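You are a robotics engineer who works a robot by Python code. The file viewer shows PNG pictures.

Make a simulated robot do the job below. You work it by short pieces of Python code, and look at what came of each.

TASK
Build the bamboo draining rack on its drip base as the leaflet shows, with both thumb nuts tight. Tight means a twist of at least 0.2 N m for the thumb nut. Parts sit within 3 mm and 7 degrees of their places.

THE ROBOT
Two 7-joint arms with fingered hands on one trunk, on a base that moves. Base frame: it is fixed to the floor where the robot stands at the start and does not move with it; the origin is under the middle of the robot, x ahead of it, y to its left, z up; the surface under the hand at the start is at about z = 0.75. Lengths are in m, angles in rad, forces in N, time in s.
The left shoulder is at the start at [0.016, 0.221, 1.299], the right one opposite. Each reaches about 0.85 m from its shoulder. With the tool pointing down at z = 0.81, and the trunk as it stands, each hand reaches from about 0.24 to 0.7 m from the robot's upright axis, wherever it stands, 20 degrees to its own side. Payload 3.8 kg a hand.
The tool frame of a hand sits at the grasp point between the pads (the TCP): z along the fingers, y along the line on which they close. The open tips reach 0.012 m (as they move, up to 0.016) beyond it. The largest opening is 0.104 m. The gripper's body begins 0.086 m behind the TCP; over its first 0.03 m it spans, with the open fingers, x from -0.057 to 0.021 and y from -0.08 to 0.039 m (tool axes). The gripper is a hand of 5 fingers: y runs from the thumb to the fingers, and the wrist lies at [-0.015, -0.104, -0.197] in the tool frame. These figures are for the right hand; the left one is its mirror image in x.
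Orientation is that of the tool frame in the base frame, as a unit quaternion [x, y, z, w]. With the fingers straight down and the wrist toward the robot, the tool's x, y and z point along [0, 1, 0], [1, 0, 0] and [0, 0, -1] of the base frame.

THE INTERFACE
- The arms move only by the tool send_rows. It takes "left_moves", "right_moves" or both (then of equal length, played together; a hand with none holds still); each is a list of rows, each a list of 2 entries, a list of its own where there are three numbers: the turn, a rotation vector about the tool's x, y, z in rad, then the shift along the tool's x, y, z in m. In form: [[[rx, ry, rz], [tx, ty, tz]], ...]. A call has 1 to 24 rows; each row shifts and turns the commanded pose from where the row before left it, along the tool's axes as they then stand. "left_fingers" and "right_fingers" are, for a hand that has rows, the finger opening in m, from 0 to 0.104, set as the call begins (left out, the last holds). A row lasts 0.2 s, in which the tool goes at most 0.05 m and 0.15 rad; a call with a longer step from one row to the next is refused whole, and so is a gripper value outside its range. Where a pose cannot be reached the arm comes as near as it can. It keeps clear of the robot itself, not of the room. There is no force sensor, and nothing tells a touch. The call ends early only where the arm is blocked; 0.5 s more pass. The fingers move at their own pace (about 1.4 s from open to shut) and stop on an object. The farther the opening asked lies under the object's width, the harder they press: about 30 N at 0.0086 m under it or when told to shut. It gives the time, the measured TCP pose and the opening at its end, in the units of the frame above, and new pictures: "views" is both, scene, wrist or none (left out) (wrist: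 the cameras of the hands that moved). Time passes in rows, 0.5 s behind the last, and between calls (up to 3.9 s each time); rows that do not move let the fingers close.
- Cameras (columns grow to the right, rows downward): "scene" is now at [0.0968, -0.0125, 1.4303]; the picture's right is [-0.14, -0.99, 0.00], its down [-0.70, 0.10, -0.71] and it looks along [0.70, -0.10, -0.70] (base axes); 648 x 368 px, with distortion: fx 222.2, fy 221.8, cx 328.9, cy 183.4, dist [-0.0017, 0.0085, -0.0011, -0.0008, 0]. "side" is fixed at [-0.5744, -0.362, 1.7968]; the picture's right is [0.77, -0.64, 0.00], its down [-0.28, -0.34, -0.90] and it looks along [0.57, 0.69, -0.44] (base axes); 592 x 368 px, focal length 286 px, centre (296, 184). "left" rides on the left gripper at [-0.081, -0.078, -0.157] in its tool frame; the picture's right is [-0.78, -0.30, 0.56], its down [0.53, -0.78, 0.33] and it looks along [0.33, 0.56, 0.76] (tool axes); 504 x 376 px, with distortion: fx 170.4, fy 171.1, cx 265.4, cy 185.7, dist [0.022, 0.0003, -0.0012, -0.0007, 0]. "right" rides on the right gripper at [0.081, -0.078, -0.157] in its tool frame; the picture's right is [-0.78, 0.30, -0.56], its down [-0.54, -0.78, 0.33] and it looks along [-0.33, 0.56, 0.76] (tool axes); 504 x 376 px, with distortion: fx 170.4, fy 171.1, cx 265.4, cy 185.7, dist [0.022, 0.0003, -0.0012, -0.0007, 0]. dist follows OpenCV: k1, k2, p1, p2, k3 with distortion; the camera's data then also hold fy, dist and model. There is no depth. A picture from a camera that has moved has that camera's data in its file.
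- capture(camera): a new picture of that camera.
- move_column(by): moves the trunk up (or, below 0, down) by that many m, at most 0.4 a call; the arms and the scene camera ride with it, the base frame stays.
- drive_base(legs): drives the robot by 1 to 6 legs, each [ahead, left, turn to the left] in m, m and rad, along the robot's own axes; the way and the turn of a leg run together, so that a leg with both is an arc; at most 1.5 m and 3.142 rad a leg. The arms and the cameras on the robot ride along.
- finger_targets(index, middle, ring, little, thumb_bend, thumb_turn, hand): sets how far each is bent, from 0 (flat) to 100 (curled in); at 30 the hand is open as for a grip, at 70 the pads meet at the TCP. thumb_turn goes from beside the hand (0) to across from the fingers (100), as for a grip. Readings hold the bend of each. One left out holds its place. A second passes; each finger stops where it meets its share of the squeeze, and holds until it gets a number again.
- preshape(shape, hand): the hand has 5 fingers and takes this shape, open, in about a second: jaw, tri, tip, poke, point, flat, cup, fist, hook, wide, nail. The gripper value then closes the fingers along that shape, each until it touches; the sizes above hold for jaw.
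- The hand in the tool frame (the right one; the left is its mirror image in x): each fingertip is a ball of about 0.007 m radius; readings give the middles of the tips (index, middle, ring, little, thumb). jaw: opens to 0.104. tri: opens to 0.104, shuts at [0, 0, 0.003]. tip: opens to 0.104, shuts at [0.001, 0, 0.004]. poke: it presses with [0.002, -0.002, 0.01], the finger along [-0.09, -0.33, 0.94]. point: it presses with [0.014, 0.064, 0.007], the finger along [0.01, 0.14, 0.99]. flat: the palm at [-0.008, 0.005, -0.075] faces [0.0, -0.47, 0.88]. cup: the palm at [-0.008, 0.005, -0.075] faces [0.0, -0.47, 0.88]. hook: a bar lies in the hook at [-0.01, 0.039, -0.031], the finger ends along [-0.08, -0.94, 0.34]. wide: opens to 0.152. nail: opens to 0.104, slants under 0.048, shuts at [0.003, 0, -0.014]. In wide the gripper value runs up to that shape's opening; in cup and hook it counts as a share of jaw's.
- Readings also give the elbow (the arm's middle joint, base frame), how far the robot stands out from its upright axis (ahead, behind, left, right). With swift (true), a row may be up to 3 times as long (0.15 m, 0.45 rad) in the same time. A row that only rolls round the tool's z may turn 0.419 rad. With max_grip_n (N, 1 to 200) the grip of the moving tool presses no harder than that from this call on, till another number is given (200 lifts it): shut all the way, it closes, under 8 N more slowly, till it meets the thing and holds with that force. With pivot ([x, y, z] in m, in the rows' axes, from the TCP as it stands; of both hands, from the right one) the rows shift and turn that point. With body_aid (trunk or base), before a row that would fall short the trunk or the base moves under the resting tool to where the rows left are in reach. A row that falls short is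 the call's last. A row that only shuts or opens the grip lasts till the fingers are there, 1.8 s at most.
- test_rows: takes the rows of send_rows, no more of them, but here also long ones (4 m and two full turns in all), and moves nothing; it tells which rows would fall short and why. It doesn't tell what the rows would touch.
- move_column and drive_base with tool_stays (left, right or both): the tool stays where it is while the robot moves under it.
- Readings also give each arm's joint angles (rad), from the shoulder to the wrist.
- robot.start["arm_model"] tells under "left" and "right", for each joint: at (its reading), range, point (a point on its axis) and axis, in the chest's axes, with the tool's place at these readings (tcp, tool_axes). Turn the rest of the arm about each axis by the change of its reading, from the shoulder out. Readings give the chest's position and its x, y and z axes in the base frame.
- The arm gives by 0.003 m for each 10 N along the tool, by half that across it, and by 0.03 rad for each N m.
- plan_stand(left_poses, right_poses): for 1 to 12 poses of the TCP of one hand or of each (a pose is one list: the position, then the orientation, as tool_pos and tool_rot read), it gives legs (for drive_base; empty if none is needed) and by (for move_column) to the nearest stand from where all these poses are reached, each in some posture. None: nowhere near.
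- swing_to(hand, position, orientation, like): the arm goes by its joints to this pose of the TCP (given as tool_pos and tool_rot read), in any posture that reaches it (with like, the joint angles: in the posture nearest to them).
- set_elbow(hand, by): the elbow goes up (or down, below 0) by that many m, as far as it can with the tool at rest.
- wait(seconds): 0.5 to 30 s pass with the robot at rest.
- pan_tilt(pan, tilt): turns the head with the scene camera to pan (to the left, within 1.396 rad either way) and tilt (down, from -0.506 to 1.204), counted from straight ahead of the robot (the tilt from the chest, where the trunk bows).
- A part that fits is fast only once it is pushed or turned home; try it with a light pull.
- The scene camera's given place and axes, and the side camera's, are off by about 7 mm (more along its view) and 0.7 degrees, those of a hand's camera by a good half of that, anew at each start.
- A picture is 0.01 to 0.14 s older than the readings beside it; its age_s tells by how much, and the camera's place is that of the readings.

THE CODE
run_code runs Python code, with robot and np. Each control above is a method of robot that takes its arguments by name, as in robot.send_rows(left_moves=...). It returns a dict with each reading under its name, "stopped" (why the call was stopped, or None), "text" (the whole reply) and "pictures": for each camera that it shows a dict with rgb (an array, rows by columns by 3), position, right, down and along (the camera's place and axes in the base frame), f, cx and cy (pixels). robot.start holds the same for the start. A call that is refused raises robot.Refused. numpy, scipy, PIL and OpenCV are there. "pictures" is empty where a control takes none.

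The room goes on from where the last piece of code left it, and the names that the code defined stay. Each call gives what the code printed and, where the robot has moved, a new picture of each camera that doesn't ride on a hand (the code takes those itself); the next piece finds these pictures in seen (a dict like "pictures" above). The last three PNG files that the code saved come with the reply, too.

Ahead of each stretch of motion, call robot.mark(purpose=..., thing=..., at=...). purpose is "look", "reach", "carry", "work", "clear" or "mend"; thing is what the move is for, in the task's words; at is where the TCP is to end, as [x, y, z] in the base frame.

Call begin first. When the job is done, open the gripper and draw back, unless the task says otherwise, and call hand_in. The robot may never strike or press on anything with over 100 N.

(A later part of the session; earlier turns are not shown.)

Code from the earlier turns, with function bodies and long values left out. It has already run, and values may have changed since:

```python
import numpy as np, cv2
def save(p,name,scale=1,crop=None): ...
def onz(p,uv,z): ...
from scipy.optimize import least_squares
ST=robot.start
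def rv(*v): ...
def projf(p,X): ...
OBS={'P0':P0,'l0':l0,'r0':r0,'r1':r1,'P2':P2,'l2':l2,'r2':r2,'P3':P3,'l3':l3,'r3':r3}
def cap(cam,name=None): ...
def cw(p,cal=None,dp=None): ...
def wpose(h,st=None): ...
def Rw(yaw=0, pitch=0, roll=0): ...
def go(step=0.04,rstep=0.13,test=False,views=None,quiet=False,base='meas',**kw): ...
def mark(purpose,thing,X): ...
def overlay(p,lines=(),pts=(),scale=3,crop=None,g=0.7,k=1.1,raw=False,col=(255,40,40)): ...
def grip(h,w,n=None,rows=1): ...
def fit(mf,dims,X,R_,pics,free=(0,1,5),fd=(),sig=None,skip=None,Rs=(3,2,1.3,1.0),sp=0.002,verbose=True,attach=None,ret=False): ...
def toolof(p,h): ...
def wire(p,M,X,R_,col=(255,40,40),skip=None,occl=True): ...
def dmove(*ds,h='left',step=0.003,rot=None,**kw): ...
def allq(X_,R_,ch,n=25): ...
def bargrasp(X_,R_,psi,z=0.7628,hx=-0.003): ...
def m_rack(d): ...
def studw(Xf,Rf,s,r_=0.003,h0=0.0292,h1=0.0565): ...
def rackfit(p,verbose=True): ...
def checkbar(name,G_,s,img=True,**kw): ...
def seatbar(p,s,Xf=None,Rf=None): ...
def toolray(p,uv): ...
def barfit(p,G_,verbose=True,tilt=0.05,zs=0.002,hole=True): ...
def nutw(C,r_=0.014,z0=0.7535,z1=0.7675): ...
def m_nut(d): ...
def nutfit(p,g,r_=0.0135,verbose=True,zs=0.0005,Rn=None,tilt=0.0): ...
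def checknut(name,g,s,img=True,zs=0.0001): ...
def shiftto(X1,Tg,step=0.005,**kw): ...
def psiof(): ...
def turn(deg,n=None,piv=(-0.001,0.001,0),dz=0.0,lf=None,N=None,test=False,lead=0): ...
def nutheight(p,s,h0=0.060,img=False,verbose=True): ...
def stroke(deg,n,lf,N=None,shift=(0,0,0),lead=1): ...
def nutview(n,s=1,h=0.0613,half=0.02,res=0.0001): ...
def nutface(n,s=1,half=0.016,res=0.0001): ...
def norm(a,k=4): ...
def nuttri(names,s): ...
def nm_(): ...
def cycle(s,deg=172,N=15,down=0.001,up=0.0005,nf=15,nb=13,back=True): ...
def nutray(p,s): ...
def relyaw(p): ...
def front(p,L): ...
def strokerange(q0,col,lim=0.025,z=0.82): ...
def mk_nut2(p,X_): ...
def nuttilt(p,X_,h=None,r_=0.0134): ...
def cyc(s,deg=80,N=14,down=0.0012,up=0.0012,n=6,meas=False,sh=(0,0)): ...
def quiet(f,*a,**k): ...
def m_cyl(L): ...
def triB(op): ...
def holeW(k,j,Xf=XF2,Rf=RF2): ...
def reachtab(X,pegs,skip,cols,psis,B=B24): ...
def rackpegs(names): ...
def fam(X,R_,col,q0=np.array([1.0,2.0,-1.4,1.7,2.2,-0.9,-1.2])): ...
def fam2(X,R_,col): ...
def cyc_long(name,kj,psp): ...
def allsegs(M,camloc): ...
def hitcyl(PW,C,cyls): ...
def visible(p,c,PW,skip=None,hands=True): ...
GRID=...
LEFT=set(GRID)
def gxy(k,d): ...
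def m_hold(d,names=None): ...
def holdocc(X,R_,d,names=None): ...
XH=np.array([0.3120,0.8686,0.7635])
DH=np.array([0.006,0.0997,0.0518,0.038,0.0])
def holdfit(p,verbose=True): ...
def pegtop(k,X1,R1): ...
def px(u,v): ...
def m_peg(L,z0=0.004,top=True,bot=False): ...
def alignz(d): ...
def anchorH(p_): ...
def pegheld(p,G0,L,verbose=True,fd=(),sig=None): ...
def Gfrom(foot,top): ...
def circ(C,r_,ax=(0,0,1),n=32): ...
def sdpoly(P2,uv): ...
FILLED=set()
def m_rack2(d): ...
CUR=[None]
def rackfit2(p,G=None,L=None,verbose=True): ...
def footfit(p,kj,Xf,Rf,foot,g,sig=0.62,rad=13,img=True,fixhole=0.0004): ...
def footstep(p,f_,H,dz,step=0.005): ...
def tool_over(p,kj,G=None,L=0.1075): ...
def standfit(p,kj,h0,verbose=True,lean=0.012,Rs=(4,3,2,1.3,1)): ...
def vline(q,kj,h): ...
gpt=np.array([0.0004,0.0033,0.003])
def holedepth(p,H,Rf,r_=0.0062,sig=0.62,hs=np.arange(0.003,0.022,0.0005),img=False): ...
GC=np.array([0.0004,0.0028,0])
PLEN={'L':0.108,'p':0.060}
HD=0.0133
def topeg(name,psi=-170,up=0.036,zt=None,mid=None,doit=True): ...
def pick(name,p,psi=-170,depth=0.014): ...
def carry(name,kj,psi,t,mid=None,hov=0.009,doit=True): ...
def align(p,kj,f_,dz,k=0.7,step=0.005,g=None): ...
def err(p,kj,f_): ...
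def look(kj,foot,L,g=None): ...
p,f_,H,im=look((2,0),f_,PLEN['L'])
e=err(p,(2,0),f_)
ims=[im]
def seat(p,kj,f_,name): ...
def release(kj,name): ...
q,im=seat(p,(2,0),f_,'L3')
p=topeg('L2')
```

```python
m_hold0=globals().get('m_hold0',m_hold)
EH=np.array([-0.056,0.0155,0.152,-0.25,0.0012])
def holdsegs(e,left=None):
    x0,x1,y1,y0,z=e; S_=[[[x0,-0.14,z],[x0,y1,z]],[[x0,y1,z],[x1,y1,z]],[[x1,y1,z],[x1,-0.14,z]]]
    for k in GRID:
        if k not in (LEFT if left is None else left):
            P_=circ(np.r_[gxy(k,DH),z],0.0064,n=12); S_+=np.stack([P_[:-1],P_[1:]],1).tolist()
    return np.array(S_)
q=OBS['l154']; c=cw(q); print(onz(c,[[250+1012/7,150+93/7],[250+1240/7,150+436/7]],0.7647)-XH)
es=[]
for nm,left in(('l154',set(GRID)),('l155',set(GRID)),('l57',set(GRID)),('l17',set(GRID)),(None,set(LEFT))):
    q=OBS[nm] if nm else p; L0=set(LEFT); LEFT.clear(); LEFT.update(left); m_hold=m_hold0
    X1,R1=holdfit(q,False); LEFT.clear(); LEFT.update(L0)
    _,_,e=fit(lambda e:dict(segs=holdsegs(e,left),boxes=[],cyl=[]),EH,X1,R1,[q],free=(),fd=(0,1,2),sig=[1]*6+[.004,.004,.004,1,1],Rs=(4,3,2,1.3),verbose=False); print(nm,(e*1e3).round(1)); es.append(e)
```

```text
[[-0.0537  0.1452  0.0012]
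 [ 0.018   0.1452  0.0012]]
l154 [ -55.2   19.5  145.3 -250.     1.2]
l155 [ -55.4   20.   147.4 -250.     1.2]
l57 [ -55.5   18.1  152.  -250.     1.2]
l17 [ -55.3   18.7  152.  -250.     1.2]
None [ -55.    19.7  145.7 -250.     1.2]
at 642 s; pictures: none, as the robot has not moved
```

```python
EH=np.array([-0.0553,0.0185,0.1455,-0.25,0.0012])
def m_hold(d,names=None):
    if names is None and not LEFT: M=dict(segs=np.zeros((0,2,3)),boxes=[],cyl=[],arcs=[])
    else: M=m_hold0(d,names)
    if names is None: S_=holdsegs(EH); M['segs']=np.delete(S_,2,0)
    return M
def pick(name,p,psi=-170,depth=0.014,N=4):
    X1,R1=holdfit(p,False); top=pegtop(name,X1,R1); Rp=Rw(psi); T=top+[0,0,-depth]-Rp@GC
    Xt,Rt=toolof(p,'left'); Xc,Rc_=wpose('left'); Tn=Xc+T-Xt
    go(left=[(Tn+[0,0,depth+0.008],Rp,0.015),(Tn,Rp,0.011)])
    p0=cap('left',nm_()); X1,R1=holdfit(p0,False); top=pegtop(name,X1,R1); Xt,Rt=toolof(p0,'left'); t=Rt.T@(top-Xt); print('top in tool',(t*1e3).round(1))
    e=t[:2]-GC[:2]
    if np.abs(e).max()>0.0024:
        dmove(tuple(Rt@np.r_[e,0]),step=0.004); p0=cap('left',nm_()); X1,R1=holdfit(p0,False); top=pegtop(name,X1,R1); Xt,Rt=toolof(p0,'left'); t=Rt.T@(top-Xt); print('top in tool',(t*1e3).round(1))
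    grip('left',0.004,N); p1=cap('left',nm_())
    im=np.hstack([overlay(q,wire(q,m_hold(DH,[name]),X1,R1),[],11,(235,185,315,245),0.5,1.2) for q in (p0,p1)])
    LEFT.discard(name); return t,p1,im
holdfit(p)
t,p1,im=pick('L2',p); save(im,'a.png')
```

```text
fit d [ 0.4  0.5  1.8  2.6  3.9 -2.3] dims [ 6.  99.7 51.8 38.   0. ] sd [0.1 0.1 0.3 1.6 1.7 0.6] n/med [(973, 0.14)]
left at [0.3132 0.9501 0.8498] err mm [-1.8  1.4 -1.2] rot mrad [-2.  4. -4.] grip 0.0222 elbow [0.26  1.053 1.316] q [ 1.16  2.43 -2.21  1.83  2.37 -1.1  -2.65]
top in tool [  0.4   2.3 -15.4]
left grip 0.0054 bend [69.0, 69.0, 98.0, 99.0, 67.0, 100.0] tips [[-9.2, 8.8, 4.0], [8.8, 8.4, 2.4], [24.5, -7.4, -59.5], [35.9, -8.6, -64.5], [0.2, -11.3, 3.4]]
at 645 s; pictures: scene, side, a.png
```

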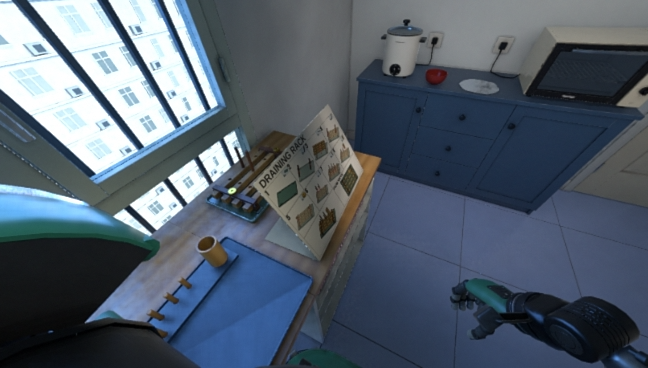

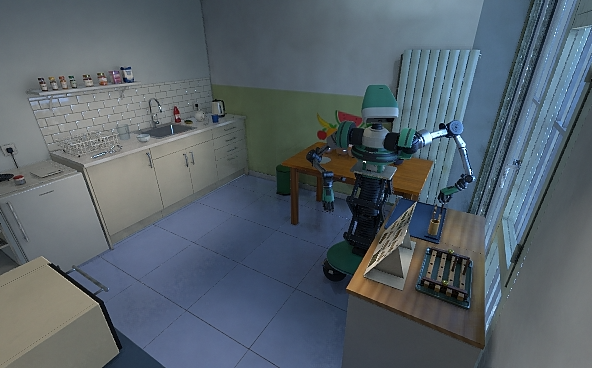

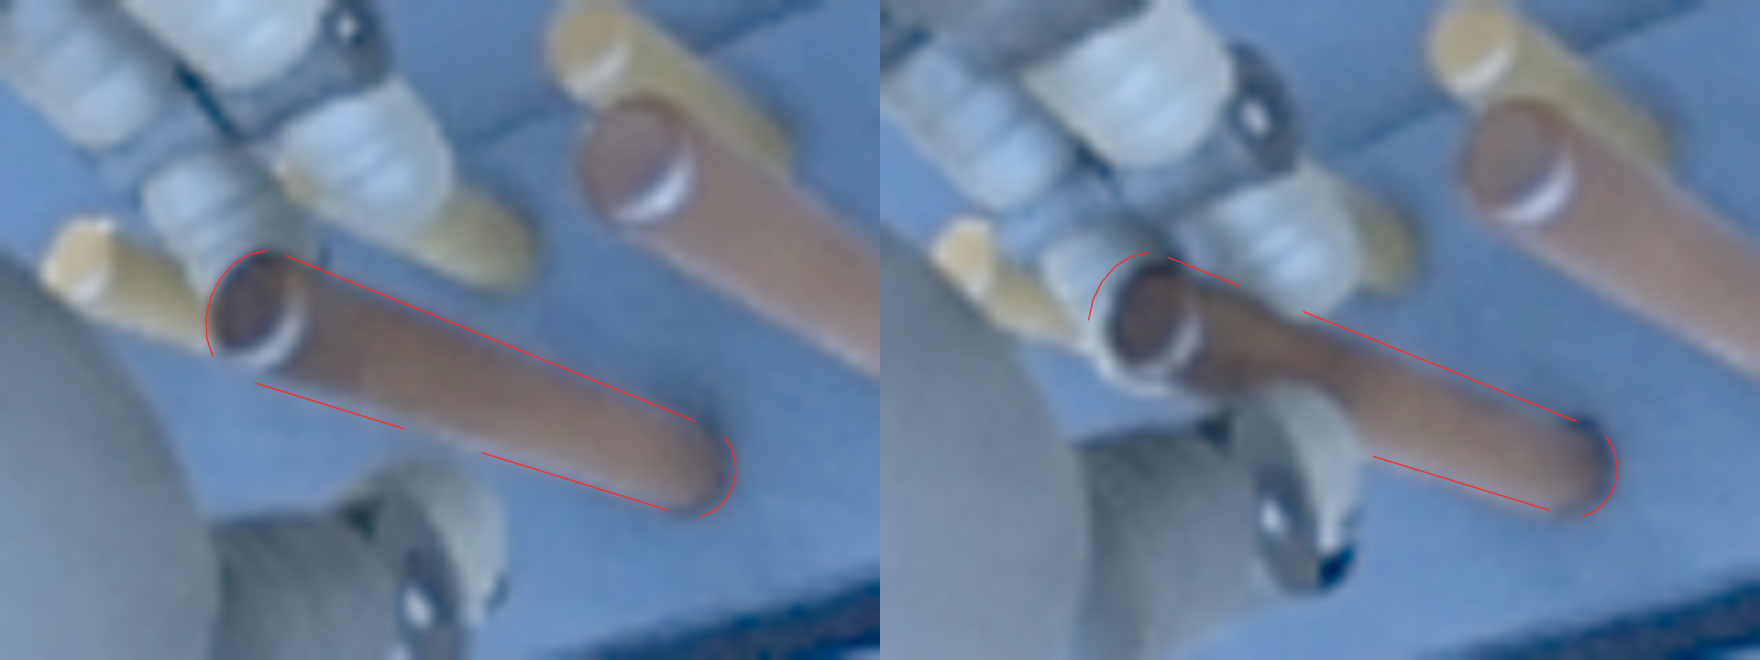

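```python
GC=np.array([0.0,0.0018,0]); gpt=np.array([0.0,0.0018,0.003])
Xc,_=wpose('left'); h=holeW(1,1); zc=0.829+PLEN['L']+t[2]
mid=[((Xc[0]+0.032,Xc[1]-0.012,Xc[2]+0.046),Rw(-168),0.02),((0.36,Xc[1]-0.07,0.915),Rw(-160)),((0.368,0.63,zc),Rw(-132)),((0.445,0.46,zc),Rw(-95))]
wp=carry('L2',(1,1),-88,t,mid=mid,doit=False)
p,f_,H,im=carry('L2',(1,1),-88,t,mid=mid)
save(np.vstack([overlay(p,[],[],14,(240,195,321,250),0.6,1.1),im]),'a.png')
```

```text
sim ((np.float64(0.031872492989704924), 'wrist-handle'), np.float64(0.00013697768942145315)) [ 0.88  1.39 -1.11  1.03  1.95 -0.68 -0.57]
hand clear (19.8, 'L1', 0) peg clear (27.7, 'L1', 0)
sim ((np.float64(0.031872492989704924), 'wrist-handle'), np.float64(0.00013697768942145315)) [ 0.88  1.39 -1.11  1.03  1.95 -0.68 -0.57]
hand clear (19.8, 'L1', 0) peg clear (27.7, 'L1', 0)
TEST 22 rows: ['every row is in reach']
left at [0.4721 0.4124 0.893 ] err mm [ 1.8  1.7 -3.7] rot mrad [ 7. -2.  6.] grip 0.0053 elbow [0.332 0.789 1.193] q [ 0.99  1.39 -1.26  1.02  1.99 -0.66 -0.57]
0.0053 [[-8.4, 8.8, 4.3], [8.8, 8.4, 2.4], [0.2, -11.3, 3.4]]
foot in tool [ 1.9  1.4 92.6] hole shift [0.2 0.2] rms 5.6 foot-hole (W) [2.2 3.4 5.6] tilt [-1.3 -0.6]
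err [2.4 3.7 5.6]
at 650 s; pictures: scene, side, a.png
```

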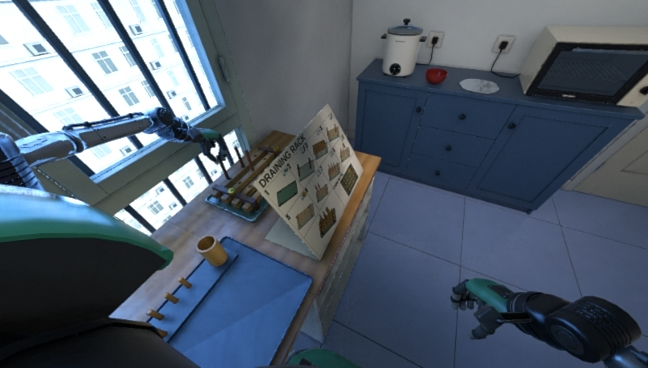

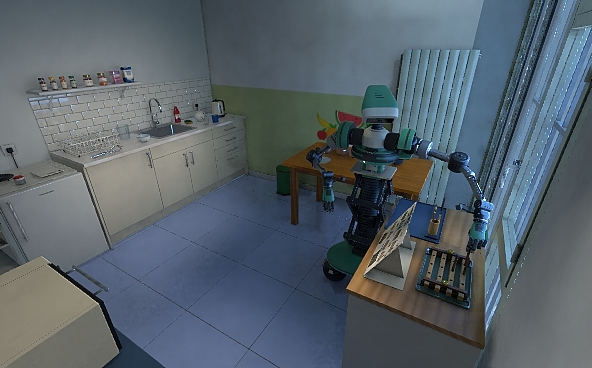

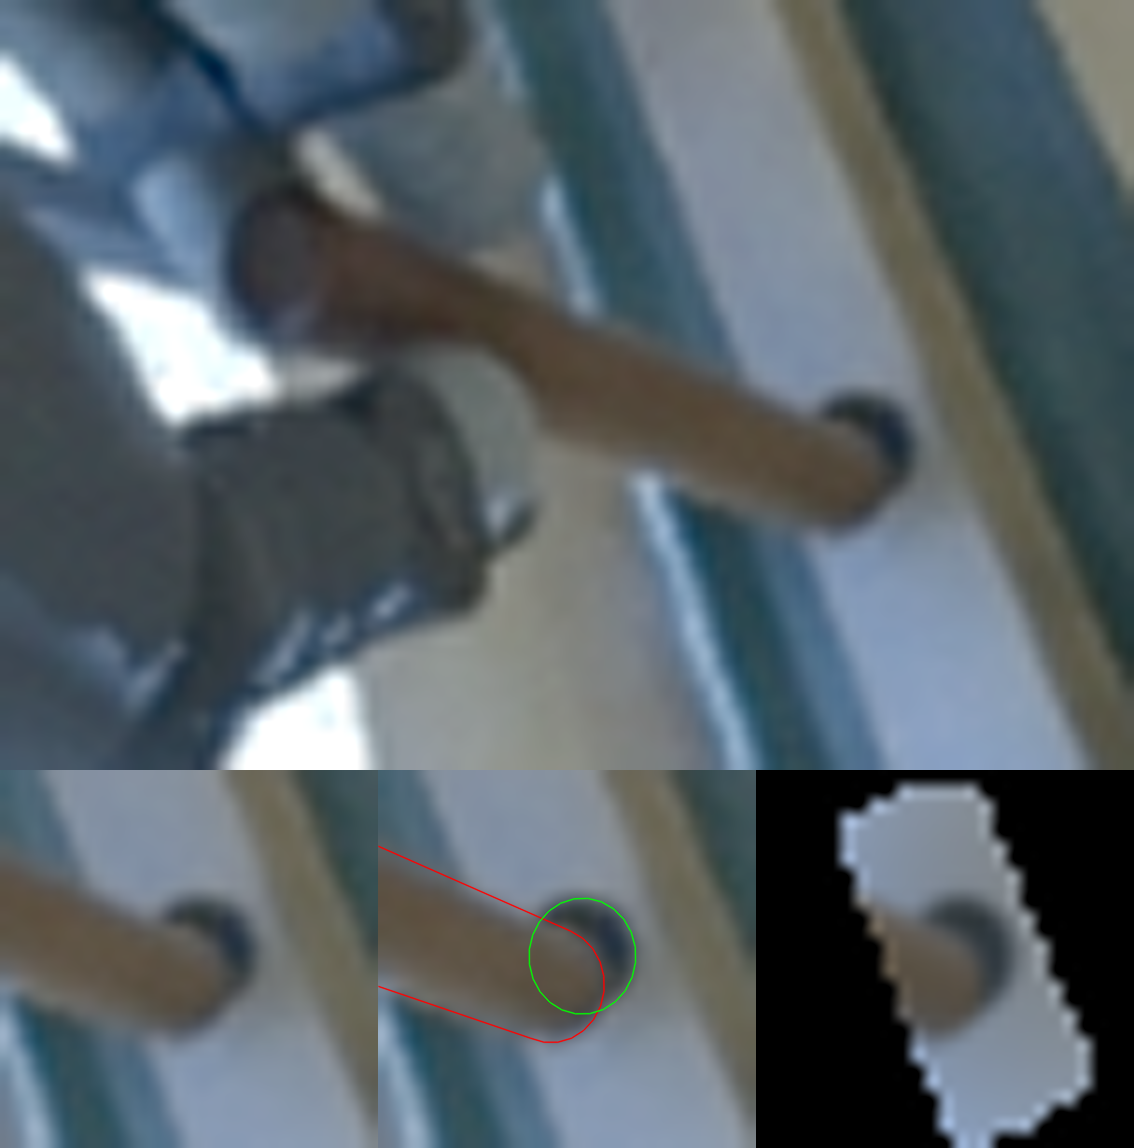

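```python
def topslip(pa,pb,ztop):
    """slip of the peg's top along the picture of its axis between two pictures, in mm (+ = pushed up in the fingers)"""
    c=cw(pa); Xt,Rt=toolof(pa,'left'); u=projf(c,[Xt+Rt@[gpt[0],gpt[1],ztop],Xt+Rt@[gpt[0],gpt[1],ztop-0.001]]); d=u[1]-u[0]
    def patch(q,s):
        yy,xx=np.mgrid[-4:4.1:0.5,-5:5.1:0.5]; im=np.sqrt(q['rgb'].astype(np.float32)); a=cv2.remap(im,(xx+u[0][0]+s[0]).astype(np.float32),(yy+u[0][1]+s[1]).astype(np.float32),cv2.INTER_CUBIC); a=a-a.mean((0,1)); return a/np.linalg.norm(a)
    A=patch(pa,(0,0)); n_=np.array([-d[1],d[0]]); best=max(((A*patch(pb,d*s+n_*t_)).sum(),s,t_) for s in np.arange(-3,9,0.25) for t_ in np.arange(-1.5,1.6,0.5))
    return round(float(best[1]),2),round(float(best[0]),2)
def insert(name,kj,p,f_,tol=0.0011,maxit=3):
    L=PLEN[name[0]]; ims=[]
    for it in range(maxit+1):
        e=err(p,kj,f_)
        if np.hypot(*e[:2])<tol and e[2]<0.007: break
        if it==maxit: return False,p,f_,np.vstack(ims)
        dmove((-e[0],-e[1],min(0.0032-e[2],0.0005)),step=0.005,quiet_=None) if False else dmove((-e[0],-e[1],min(0.0032-e[2],0.0005)),step=0.005)
        p,f_,H,im=look(kj,f_,L); ims.append(im)
    dmove((-e[0]*0.7,-e[1]*0.7,-0.001),(0,0,-e[2]-0.0035),step=0.003)
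    q=cap('left',nm_()); o=tool_over(q,kj,Gfrom(f_,gpt),L); sl=topslip(p,q,f_[2]-L); depth=(f_[2]-o[2])*1e3-sl[0]; print('tool over hole',(o*1e3).round(1),'slip',sl,'entered %.1f'%depth)
    ims.append(np.hstack([overlay(x,[],[],7,(240,190,321,250),0.6,1.1) for x in (p,q)]))
    if sl[0]>1.6 or depth<2.2 or sl[1]<0.6: return False,q,f_,np.vstack(ims)
    q2,im=seat(q,kj,f_,name); print('slip',topslip(q,q2,f_[2]-L)); ims.append(cv2.resize(im,(1134,420)))
    return True,q2,f_,np.vstack(ims)
ok,p,f_,im=insert('L2',(1,1),p,f_); print(ok); save(im,'a.png')
```

```text
left at [0.4695 0.4061 0.8903] err mm [ 1.6 -1.  -4. ] rot mrad [0. 0. 0.] grip 0.0054 elbow [0.333 0.785 1.192] q [ 1.    1.37 -1.26  1.    1.98 -0.66 -0.57]
foot in tool [ 2.3  0.5 92.6] hole shift [-0.1 -0.1] rms 5.1 foot-hole (W) [ 1.1 -0.7  2.8] tilt [-1.5 -1.1]
err [ 1.  -0.8  2.8]
left at [0.4694 0.4076 0.8912] err mm [ 2.5 -0.3 -3.6] rot mrad [ 1. -2. -0.] grip 0.0054 elbow [0.331 0.788 1.192] q [ 1.    1.38 -1.26  1.01  1.98 -0.66 -0.56]
foot in tool [ 2.7  0.8 92.6] hole shift [-0.1 -0.2] rms 5.3 foot-hole (W) [1.6 0.2 3.4] tilt [-1.8 -0.9]
err [1.5 0.  3.4]
left at [0.467  0.4082 0.8905] err mm [ 1.6  0.3 -4. ] rot mrad [-1.  2.  0.] grip 0.0054 elbow [0.33  0.787 1.193] q [ 0.99  1.38 -1.26  1.02  1.98 -0.66 -0.56]
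foot in tool [ 4.5  2.9 92.6] hole shift [-0.4  0. ] rms 5.8 foot-hole (W) [ 2.3 -1.7  3. ] tilt [-3.   0.3]
err [ 1.9 -1.6  3. ]
False
at 652 s; pictures: scene, side, a.png
```

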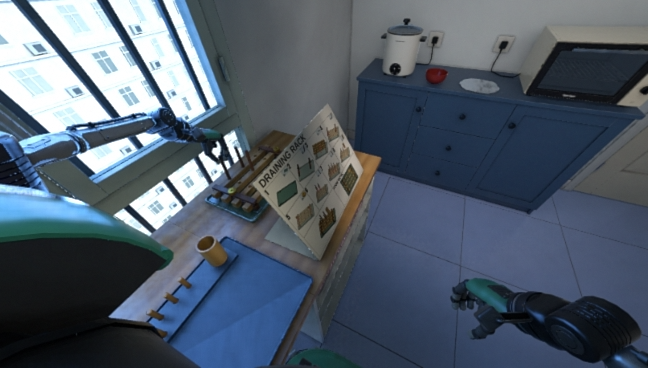

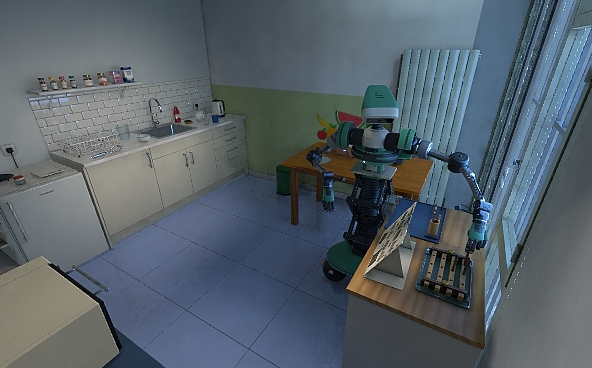

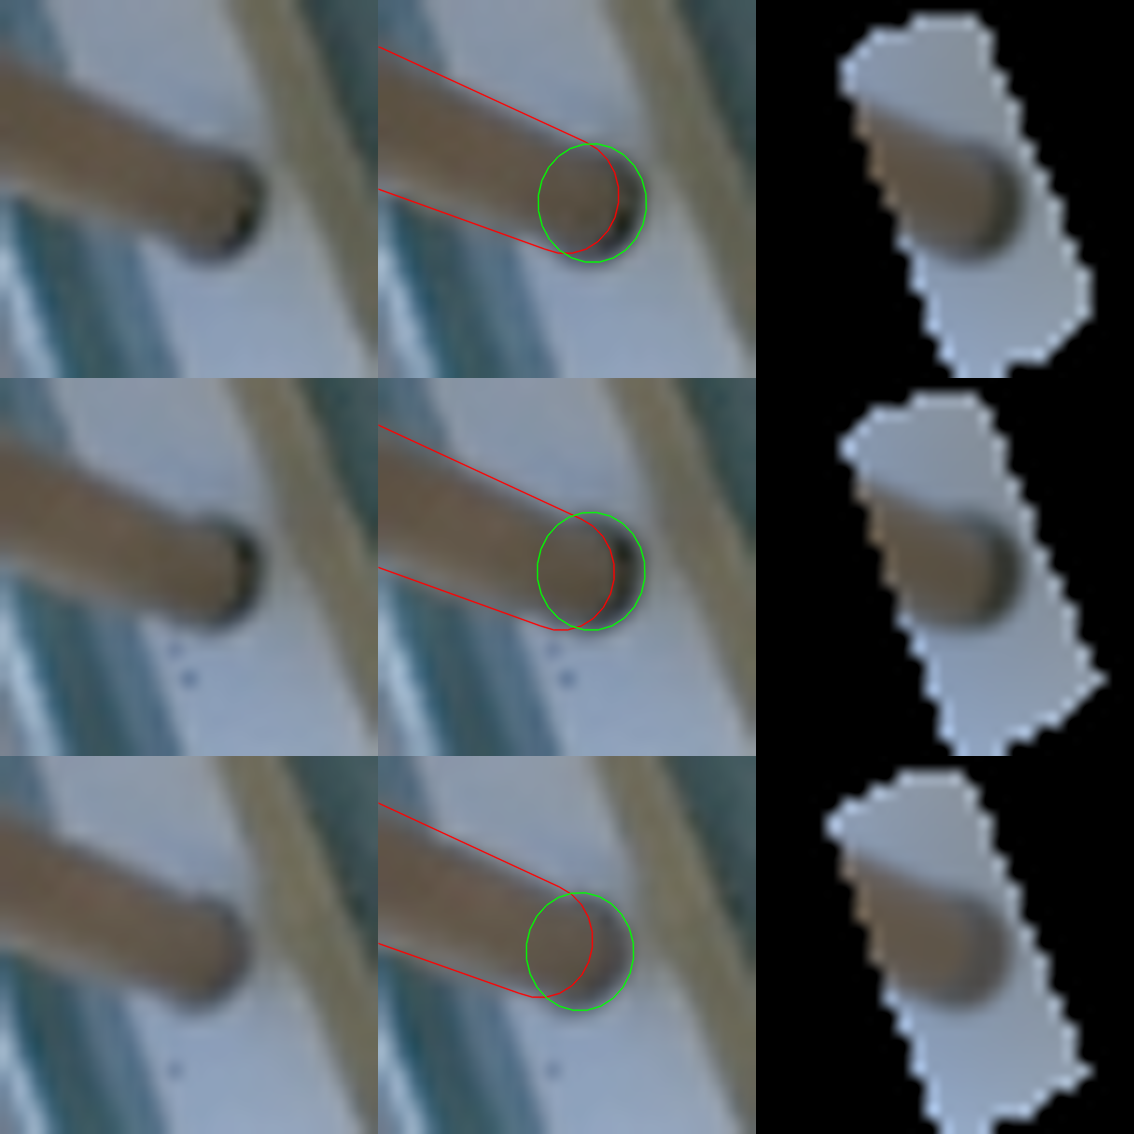

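```python
RAD=np.array([0.72,0.69,0])
def insert(name,kj,p,f_,tol=0.0012,maxit=2):
    L=PLEN[name[0]]; ims=[]
    for it in range(maxit+1):
        e=err(p,kj,f_); print('e',(e*1e3).round(1))
        if np.hypot(*e[:2])<tol and e[2]<0.007: break
        if it==maxit: return False,p,f_,np.vstack(ims)
        dmove((-e[0],-e[1],min(0.0035-e[2],0.0005)),step=0.005)
        p,f2,H,im=look(kj,f_,L); ims.append(im); d=f2-f_; f_=f_+d-RAD*(d@RAD)*0.75
    dmove((-e[0]*0.7,-e[1]*0.7,-0.001),(0,0,-e[2]-0.0035),step=0.003)
    q=cap('left',nm_()); o=tool_over(q,kj,Gfrom(f_,gpt),L); sl=topslip(p,q,f_[2]-L); depth=(f_[2]-o[2])*1e3-sl[0]; print('tool over hole',(o*1e3).round(1),'slip',sl,'entered %.1f'%depth)
    ims.append(np.hstack([overlay(x,[],[],7,(240,190,321,250),0.6,1.1) for x in (p,q)]))
    if sl[0]>1.6 or depth<2.2 or sl[1]<0.6: return False,q,f_,np.vstack(ims)
    q2,im=seat(q,kj,f_,name); print('slip',topslip(q,q2,f_[2]-L)); ims.append(cv2.resize(im,(1134,420)))
    return True,q2,f_,np.vstack(ims)
f_=np.array([0.0022,0.0009,f_[2]])
ok,p,f_,im=insert('L2',(1,1),p,f_,maxit=0); print(ok); save(im,'a.png')
```

```text
e [-0.4  0.3  3. ]
left at [0.4697 0.4078 0.8834] err mm [ 4.   0.2 -3.6] rot mrad [0. 0. 0.] grip 0.0054 elbow [0.33  0.784 1.192] q [ 0.98  1.36 -1.26  1.    2.   -0.65 -0.58]
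tool over hole [-1.5  0.6 88.6] slip (0.0, 0.99) entered 4.0
left at [0.4704 0.4085 0.8718] err mm [ 3.9 -0.2 -3.4] rot mrad [0. 0. 0.] grip 0.0055 elbow [0.328 0.781 1.184] q [ 0.96  1.34 -1.25  0.96  2.03 -0.64 -0.62]
tool over hole [-0.2  0.7 76.6] bottom at 79.3
slip (5.0, 0.95)
True
at 654 s; pictures: scene, side, a.png
```

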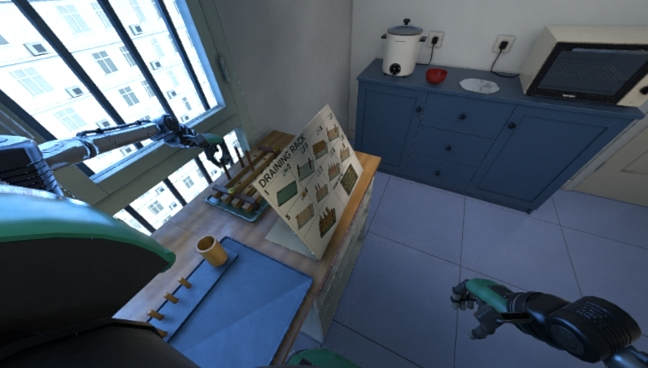

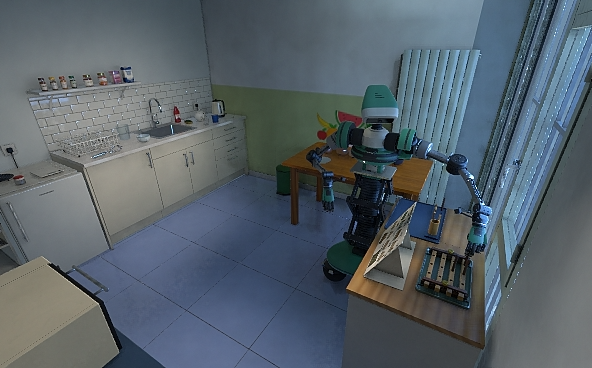

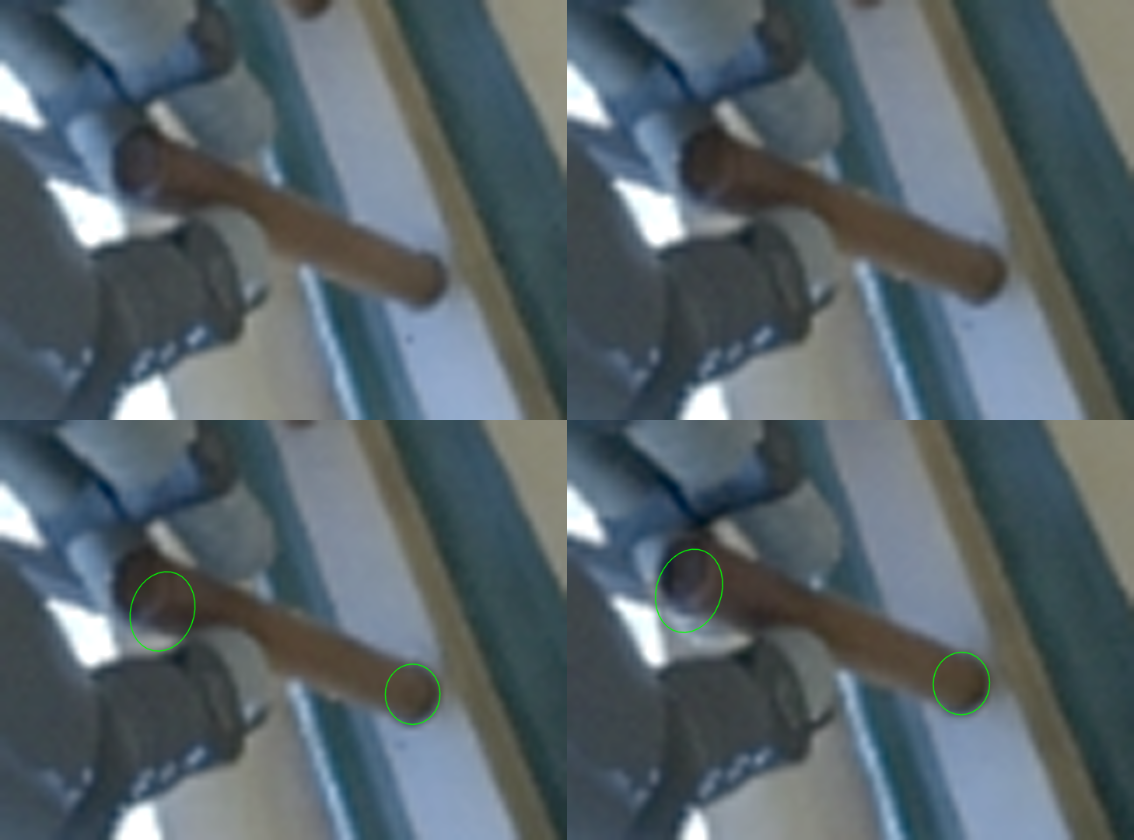

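```python
release((1,1),'L2')
p=topeg('L1')
if p is not None:
    X1,R1=holdfit(p); save(overlay(p,wire(p,m_hold(DH),X1,R1),[],7,(250,165,400,265),0.55,1.2),'b.png')
    t,p1,im=pick('L1',p); save(im,'a.png')
```

```text
left grip 0.0211 bend [61.0, 62.0, 96.0, 97.0, 62.0, 100.0] tips [[-9.4, 18.3, 3.7], [9.6, 18.2, 3.5], [25.5, -8.2, -56.6], [37.2, -8.5, -63.5], [-0.4, -19.2, 2.4]]
sim ((np.float64(0.04965510452261452), 'wrist-handle'), np.float64(6.521779909142675e-05)) [ 1.07  2.54 -2.19  1.85  2.41 -1.16 -2.76]
TEST 21 rows: ['every row is in reach']
left at [0.3097 0.9918 0.8803] err mm [-4.3  2.9 -1.9] rot mrad [-4.  0.  3.] grip 0.0212 elbow [0.23  1.07  1.339] q [ 1.1   2.56 -2.19  1.85  2.36 -1.18 -2.73]
fit d [-0.1  0.1  0.3 -2.4  3.7 -0.5] dims [ 6.  99.7 51.8 38.   0. ] sd [0.1 0.2 0.3 2.3 2.1 0.6] n/med [(707, 0.11)]
left at [0.3171 0.9854 0.8507] err mm [ 3.9 -3.2  1.1] rot mrad [-4.  2. -6.] grip 0.0212 elbow [0.246 1.066 1.316] q [ 1.18  2.49 -2.26  1.78  2.35 -1.15 -2.73]
top in tool [ -3.1   4.  -12.3]
left at [0.3138 0.9893 0.8506] err mm [ 3.3 -2.   1. ] rot mrad [-0. -2.  0.] grip 0.0212 elbow [0.246 1.067 1.315] q [ 1.17  2.49 -2.26  1.78  2.35 -1.14 -2.74]
top in tool [  1.    3.  -12.2]
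left grip 0.0044 bend [68.0, 70.0, 98.0, 99.0, 67.0, 100.0] tips [[-9.5, 7.5, 4.1], [9.8, 7.4, 3.8], [24.5, -6.4, -60.5], [35.9, -7.9, -65.7], [0.2, -12.0, 2.7]]
at 663 s; pictures: scene, side, b.png, a.png
```

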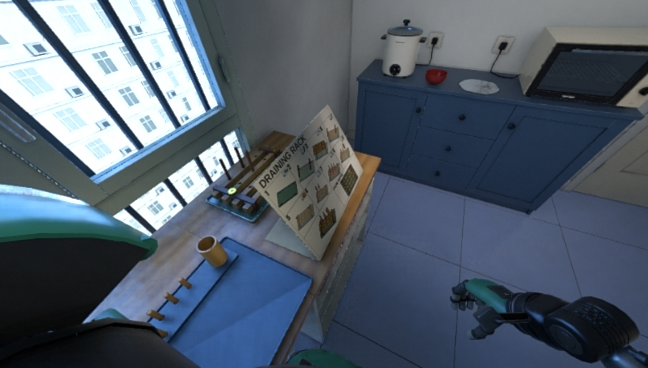

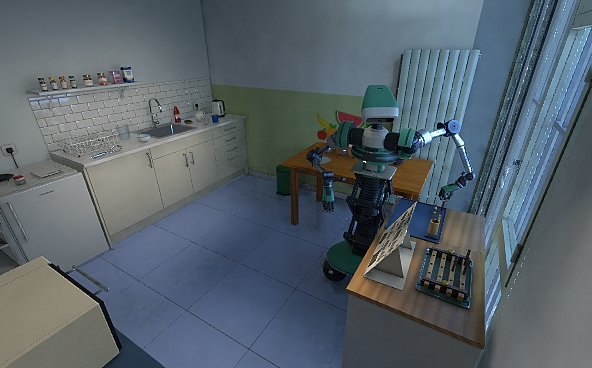

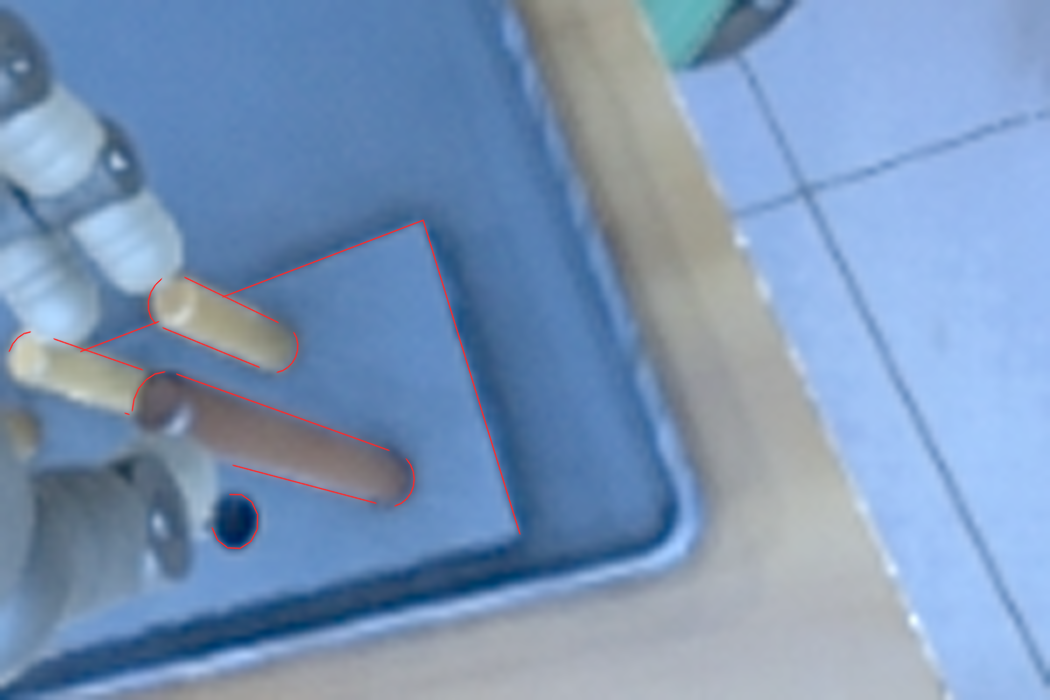

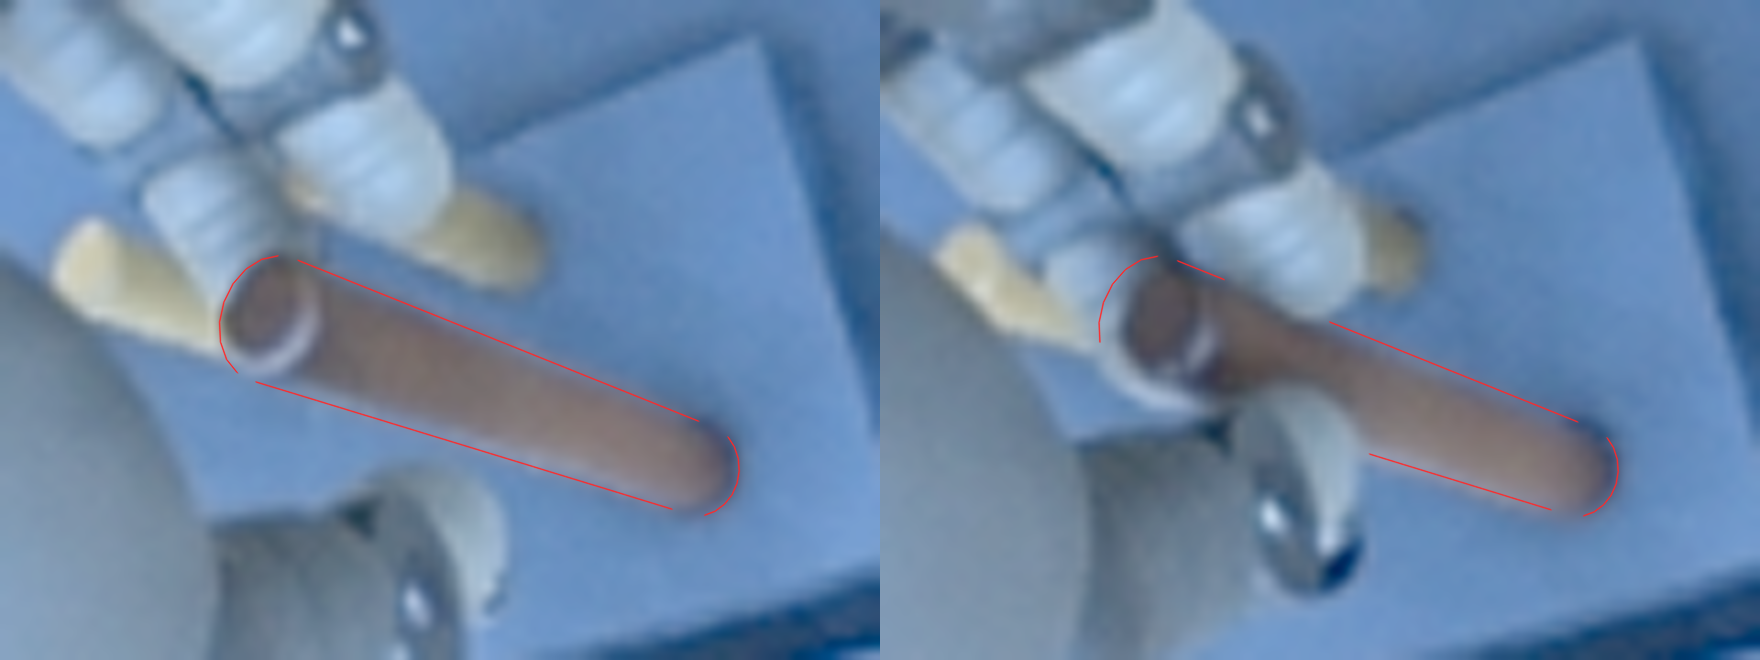

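```python
Xc,_=wpose('left'); zc=0.829+PLEN['L']+t[2]
mid=[((Xc[0]+0.028,Xc[1]-0.035,Xc[2]+0.042),Rw(-168),0.022),((0.358,Xc[1]-0.13,0.912),Rw(-160)),((0.368,0.63,zc),Rw(-132)),((0.412,0.465,zc),Rw(-106))]
p,f_,H,im=carry('L1',(2,1),-100,t,mid=mid)
save(np.vstack([overlay(p,[],[],14,(240,195,321,250),0.6,1.1),im]),'a.png')
```

```text
sim ((np.float64(0.03693872603473774), 'wrist-handle'), np.float64(9.889196693713932e-05)) [ 0.88  1.43 -1.13  1.16  2.03 -0.71 -0.72]
hand clear (26.6, '(1, 1)', 15) peg clear (30.1, 'p1', 11)
TEST 22 rows: ['every row is in reach']
left at [0.4242 0.4121 0.8983] err mm [ 1.5  1.  -1.6] rot mrad [-0.  4.  4.] grip 0.0065 elbow [0.336 0.799 1.202] q [ 0.99  1.43 -1.27  1.16  2.08 -0.7  -0.74]
0.0065 [[-9.5, 7.5, 4.1], [8.9, 5.5, 3.1], [0.5, -10.0, 2.3]]
foot in tool [ -2.3 -13.8  95.8] hole shift [ 0.1 -0. ] rms 3.0 foot-hole (W) [-0.3 18.7  5.7] tilt [ 0.3 -9.7]
err [-0.2 18.7  5.7]
at 668 s; pictures: scene, side, a.png
```

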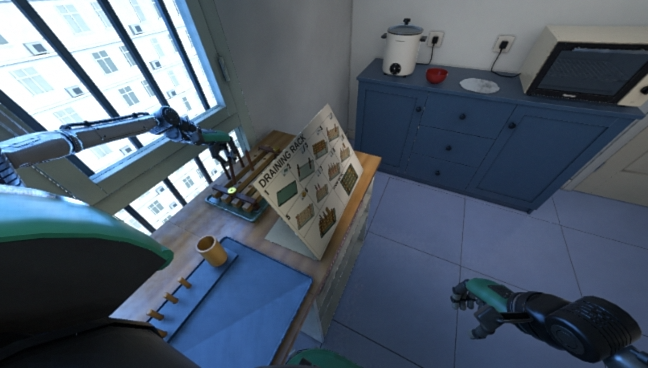

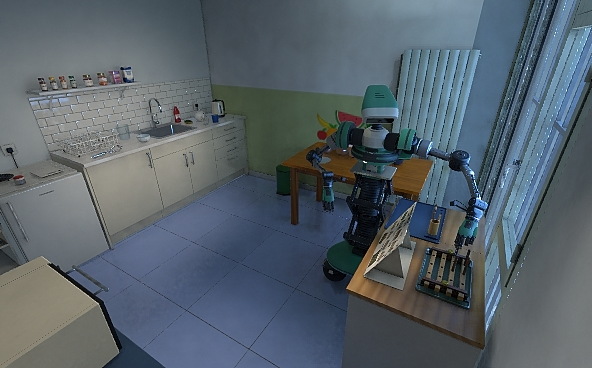

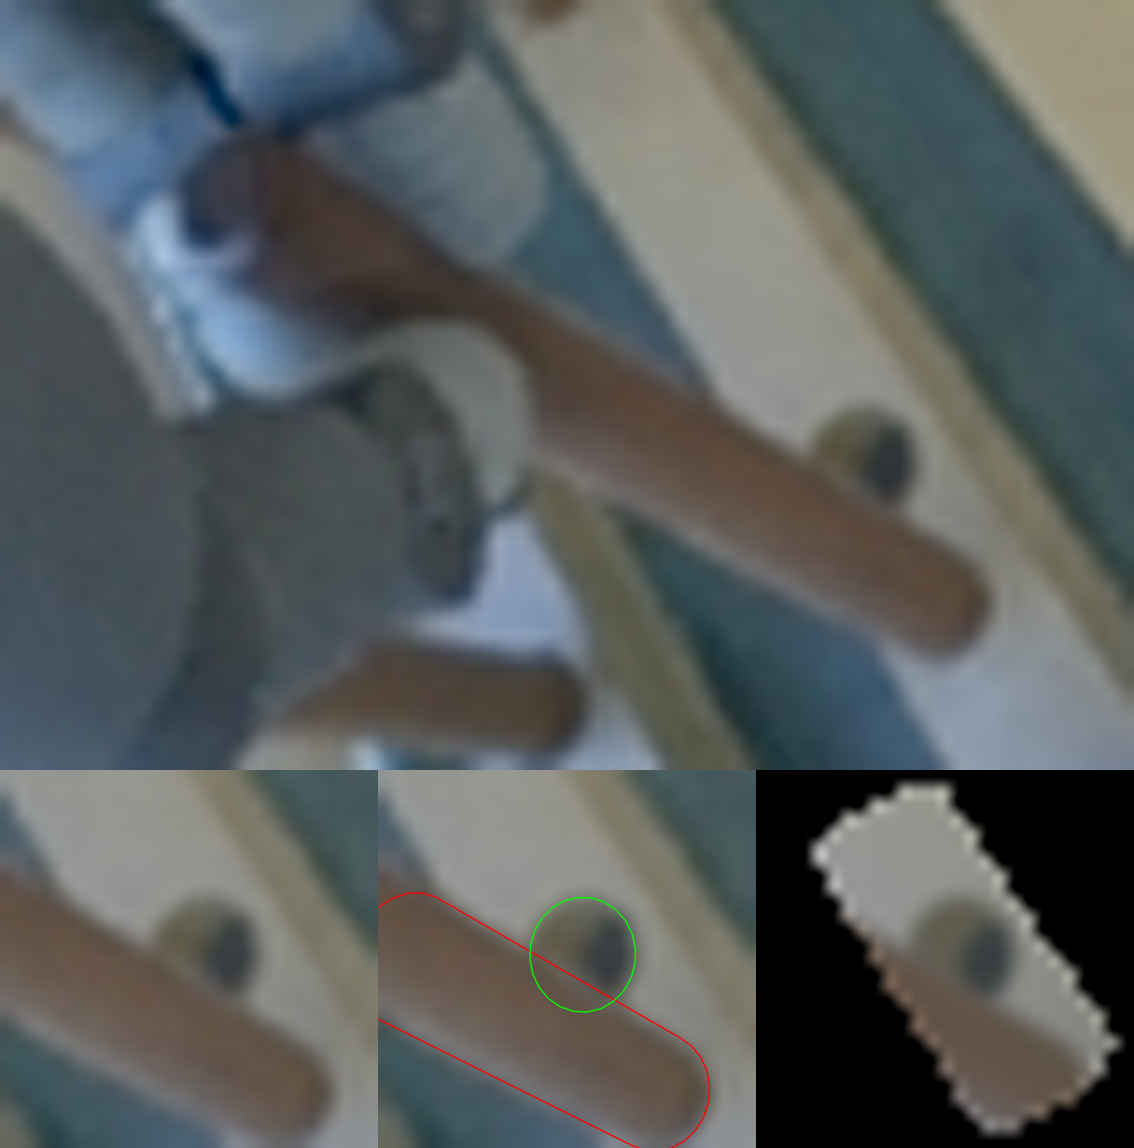

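```python
def solve_held(p,f_,top_uv,L,gx=0.0002,verbose=True):
    c=cw(p); Xt,Rt=toolof(p,'left'); fu=projf(c,[Xt+Rt@f_])[0]
    def unp(x): F=x[:3]; a=np.array([x[3],x[4],-1.]); a/=np.linalg.norm(a); return F,F+a*L,F+a*(0.003-F[2])/a[2]
    def f(x):
        F,T_,g=unp(x); u=projf(c,[Xt+Rt@F,Xt+Rt@T_]); return np.r_[(u[0]-fu)/0.2,(u[1]-top_uv)/0.4,(g[0]-gx)/0.0006]
    s=least_squares(f,np.r_[f_,0,0],x_scale=[1e-3]*3+[.01]*2); F,T_,g=unp(s.x)
    if verbose: print('foot',(F*1e3).round(1),'grip',(g*1e3).round(1),'top',(T_*1e3).round(1),'res',s.fun.round(1))
    return F,T_,g
F,T_,g=solve_held(p,f_,np.array([240+229.5/14-.5,195+193.5/14-.5]),PLEN['L'])
Xt,Rt=toolof(p,'left'); a=Rt@(T_-F)/PLEN['L']
L_=[(circ(Xt+Rt@T_,0.0046,a),(0,255,0)),(circ(Xt+Rt@T_-a*0.0013,0.006,a),(255,0,0)),(circ(Xt+Rt@F+a*0.0013,0.006,a),(255,0,0))]
save(np.hstack([overlay(p,L_,[],13,(243,198,318,248),0.5,1.2),overlay(p,[],[],13,(243,198,318,248),0.5,1.2)]),'a.png')
print(err(p,(2,1),F)*1e3, np.degrees(a[:2]))
```

```text
foot [ -3.7 -14.9  91.3] grip [0.2 4.6 3. ] top [  1.    8.3 -14.1] res [-0.  0.  0.  0. -0.]
[-1.389  20.0042 10.2431] [  0.6452 -12.567 ]
at 668 s; pictures: a.png
```

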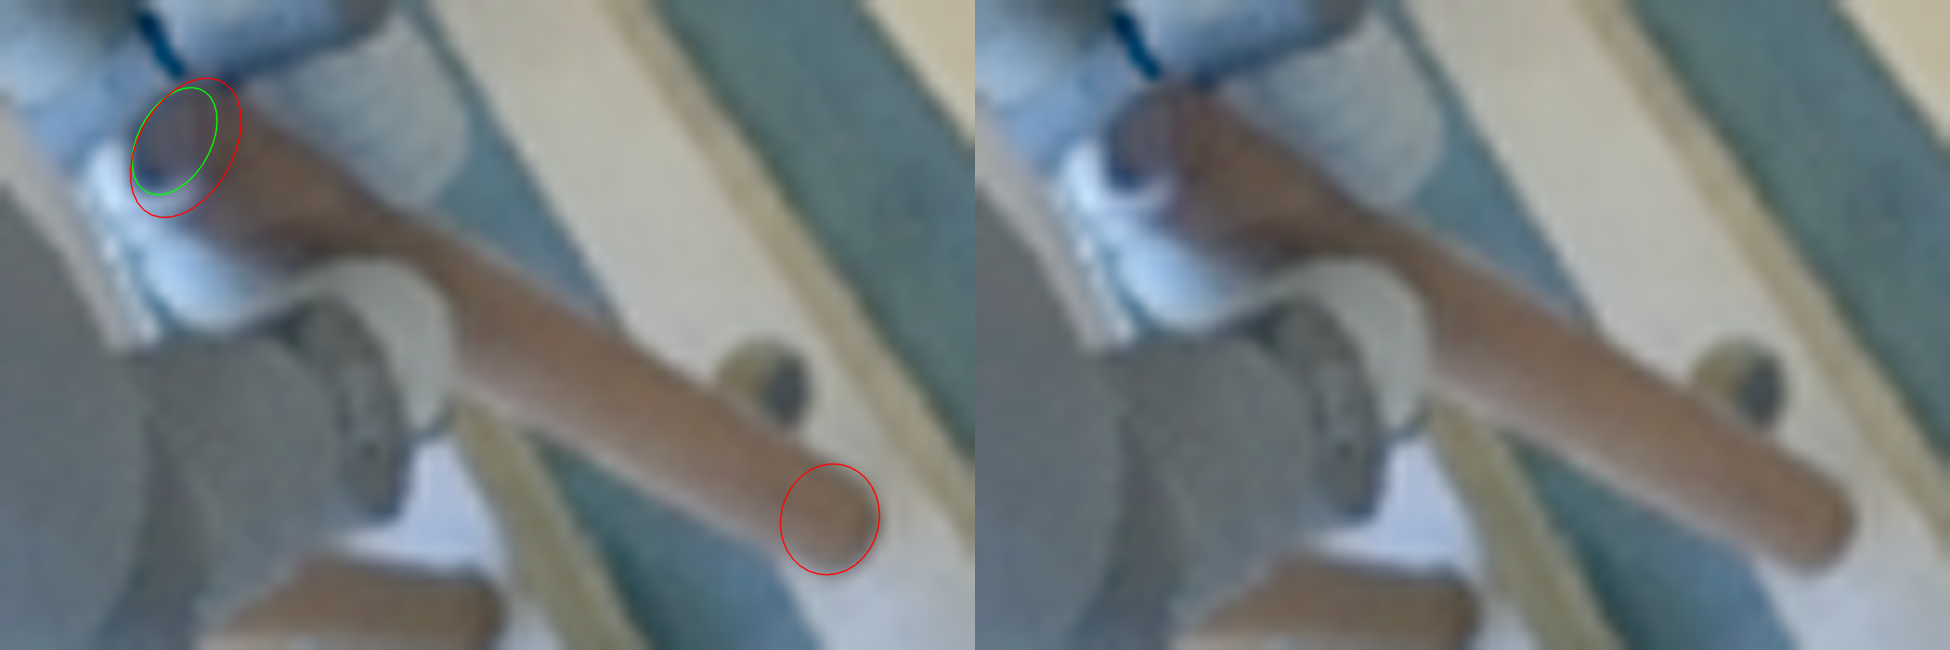

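```python
def align(p,kj,f_,dz,k=0.7,step=0.005,g=None,off=(0,0),**kw):
    g=gpt if g is None else g; Xf,Rf=p['rf']; H0=holeW(*kj,Xf,Rf); Xt,Rt=toolof(p,'left'); ax=Rt@(g-f_); ax/=np.linalg.norm(ax); w=np.cross(ax,Rf[:,2])*k
    if np.linalg.norm(w)<0.012: w=w*0
    Tn=H0+[*off,dz]-rv(w)@Rt@f_; d=Tn-Xt; print('move',(d*1e3).round(1),'turn',np.degrees(w).round(1)); dmove((*d,*w),step=step,**kw)
align(p,(2,1),F,0.007,k=0.9,g=g,off=(0,0.003),grip=2.5,rstep=0.05)
print(ST['left_fingertips'])
p,f_,H,im=look((2,1),F,PLEN['L'],g=g)
save(np.vstack([overlay(p,[],[],14,(240,195,321,250),0.6,1.1),im]),'a.png')
```

```text
move [ 0.3  1.4 -2. ] turn [-11.4  -0.7  -0. ]
left at [0.4233 0.4126 0.8964] err mm [ 0.3  0.1 -1.5] rot mrad [ 5.  2. -4.] grip 0.003 elbow [0.341 0.823 1.211] q [ 0.85  1.52 -1.25  1.26  2.48 -0.45 -1.09]
[[-0.0095, 0.0075, 0.0041], [0.0081, 0.007, 0.0037], [0.0252, -0.0071, -0.0605], [0.0355, -0.008, -0.066], [0.0016, -0.0103, 0.003]]
foot in tool [ -3.5 -10.8  91.3] hole shift [ 0.2 -0.3] rms 3.6 foot-hole (W) [-0.3 -1.7  9.2] tilt [0.4 1. ]
err [-0.2 -2.   9.2]
at 669 s; pictures: scene, side, a.png
```

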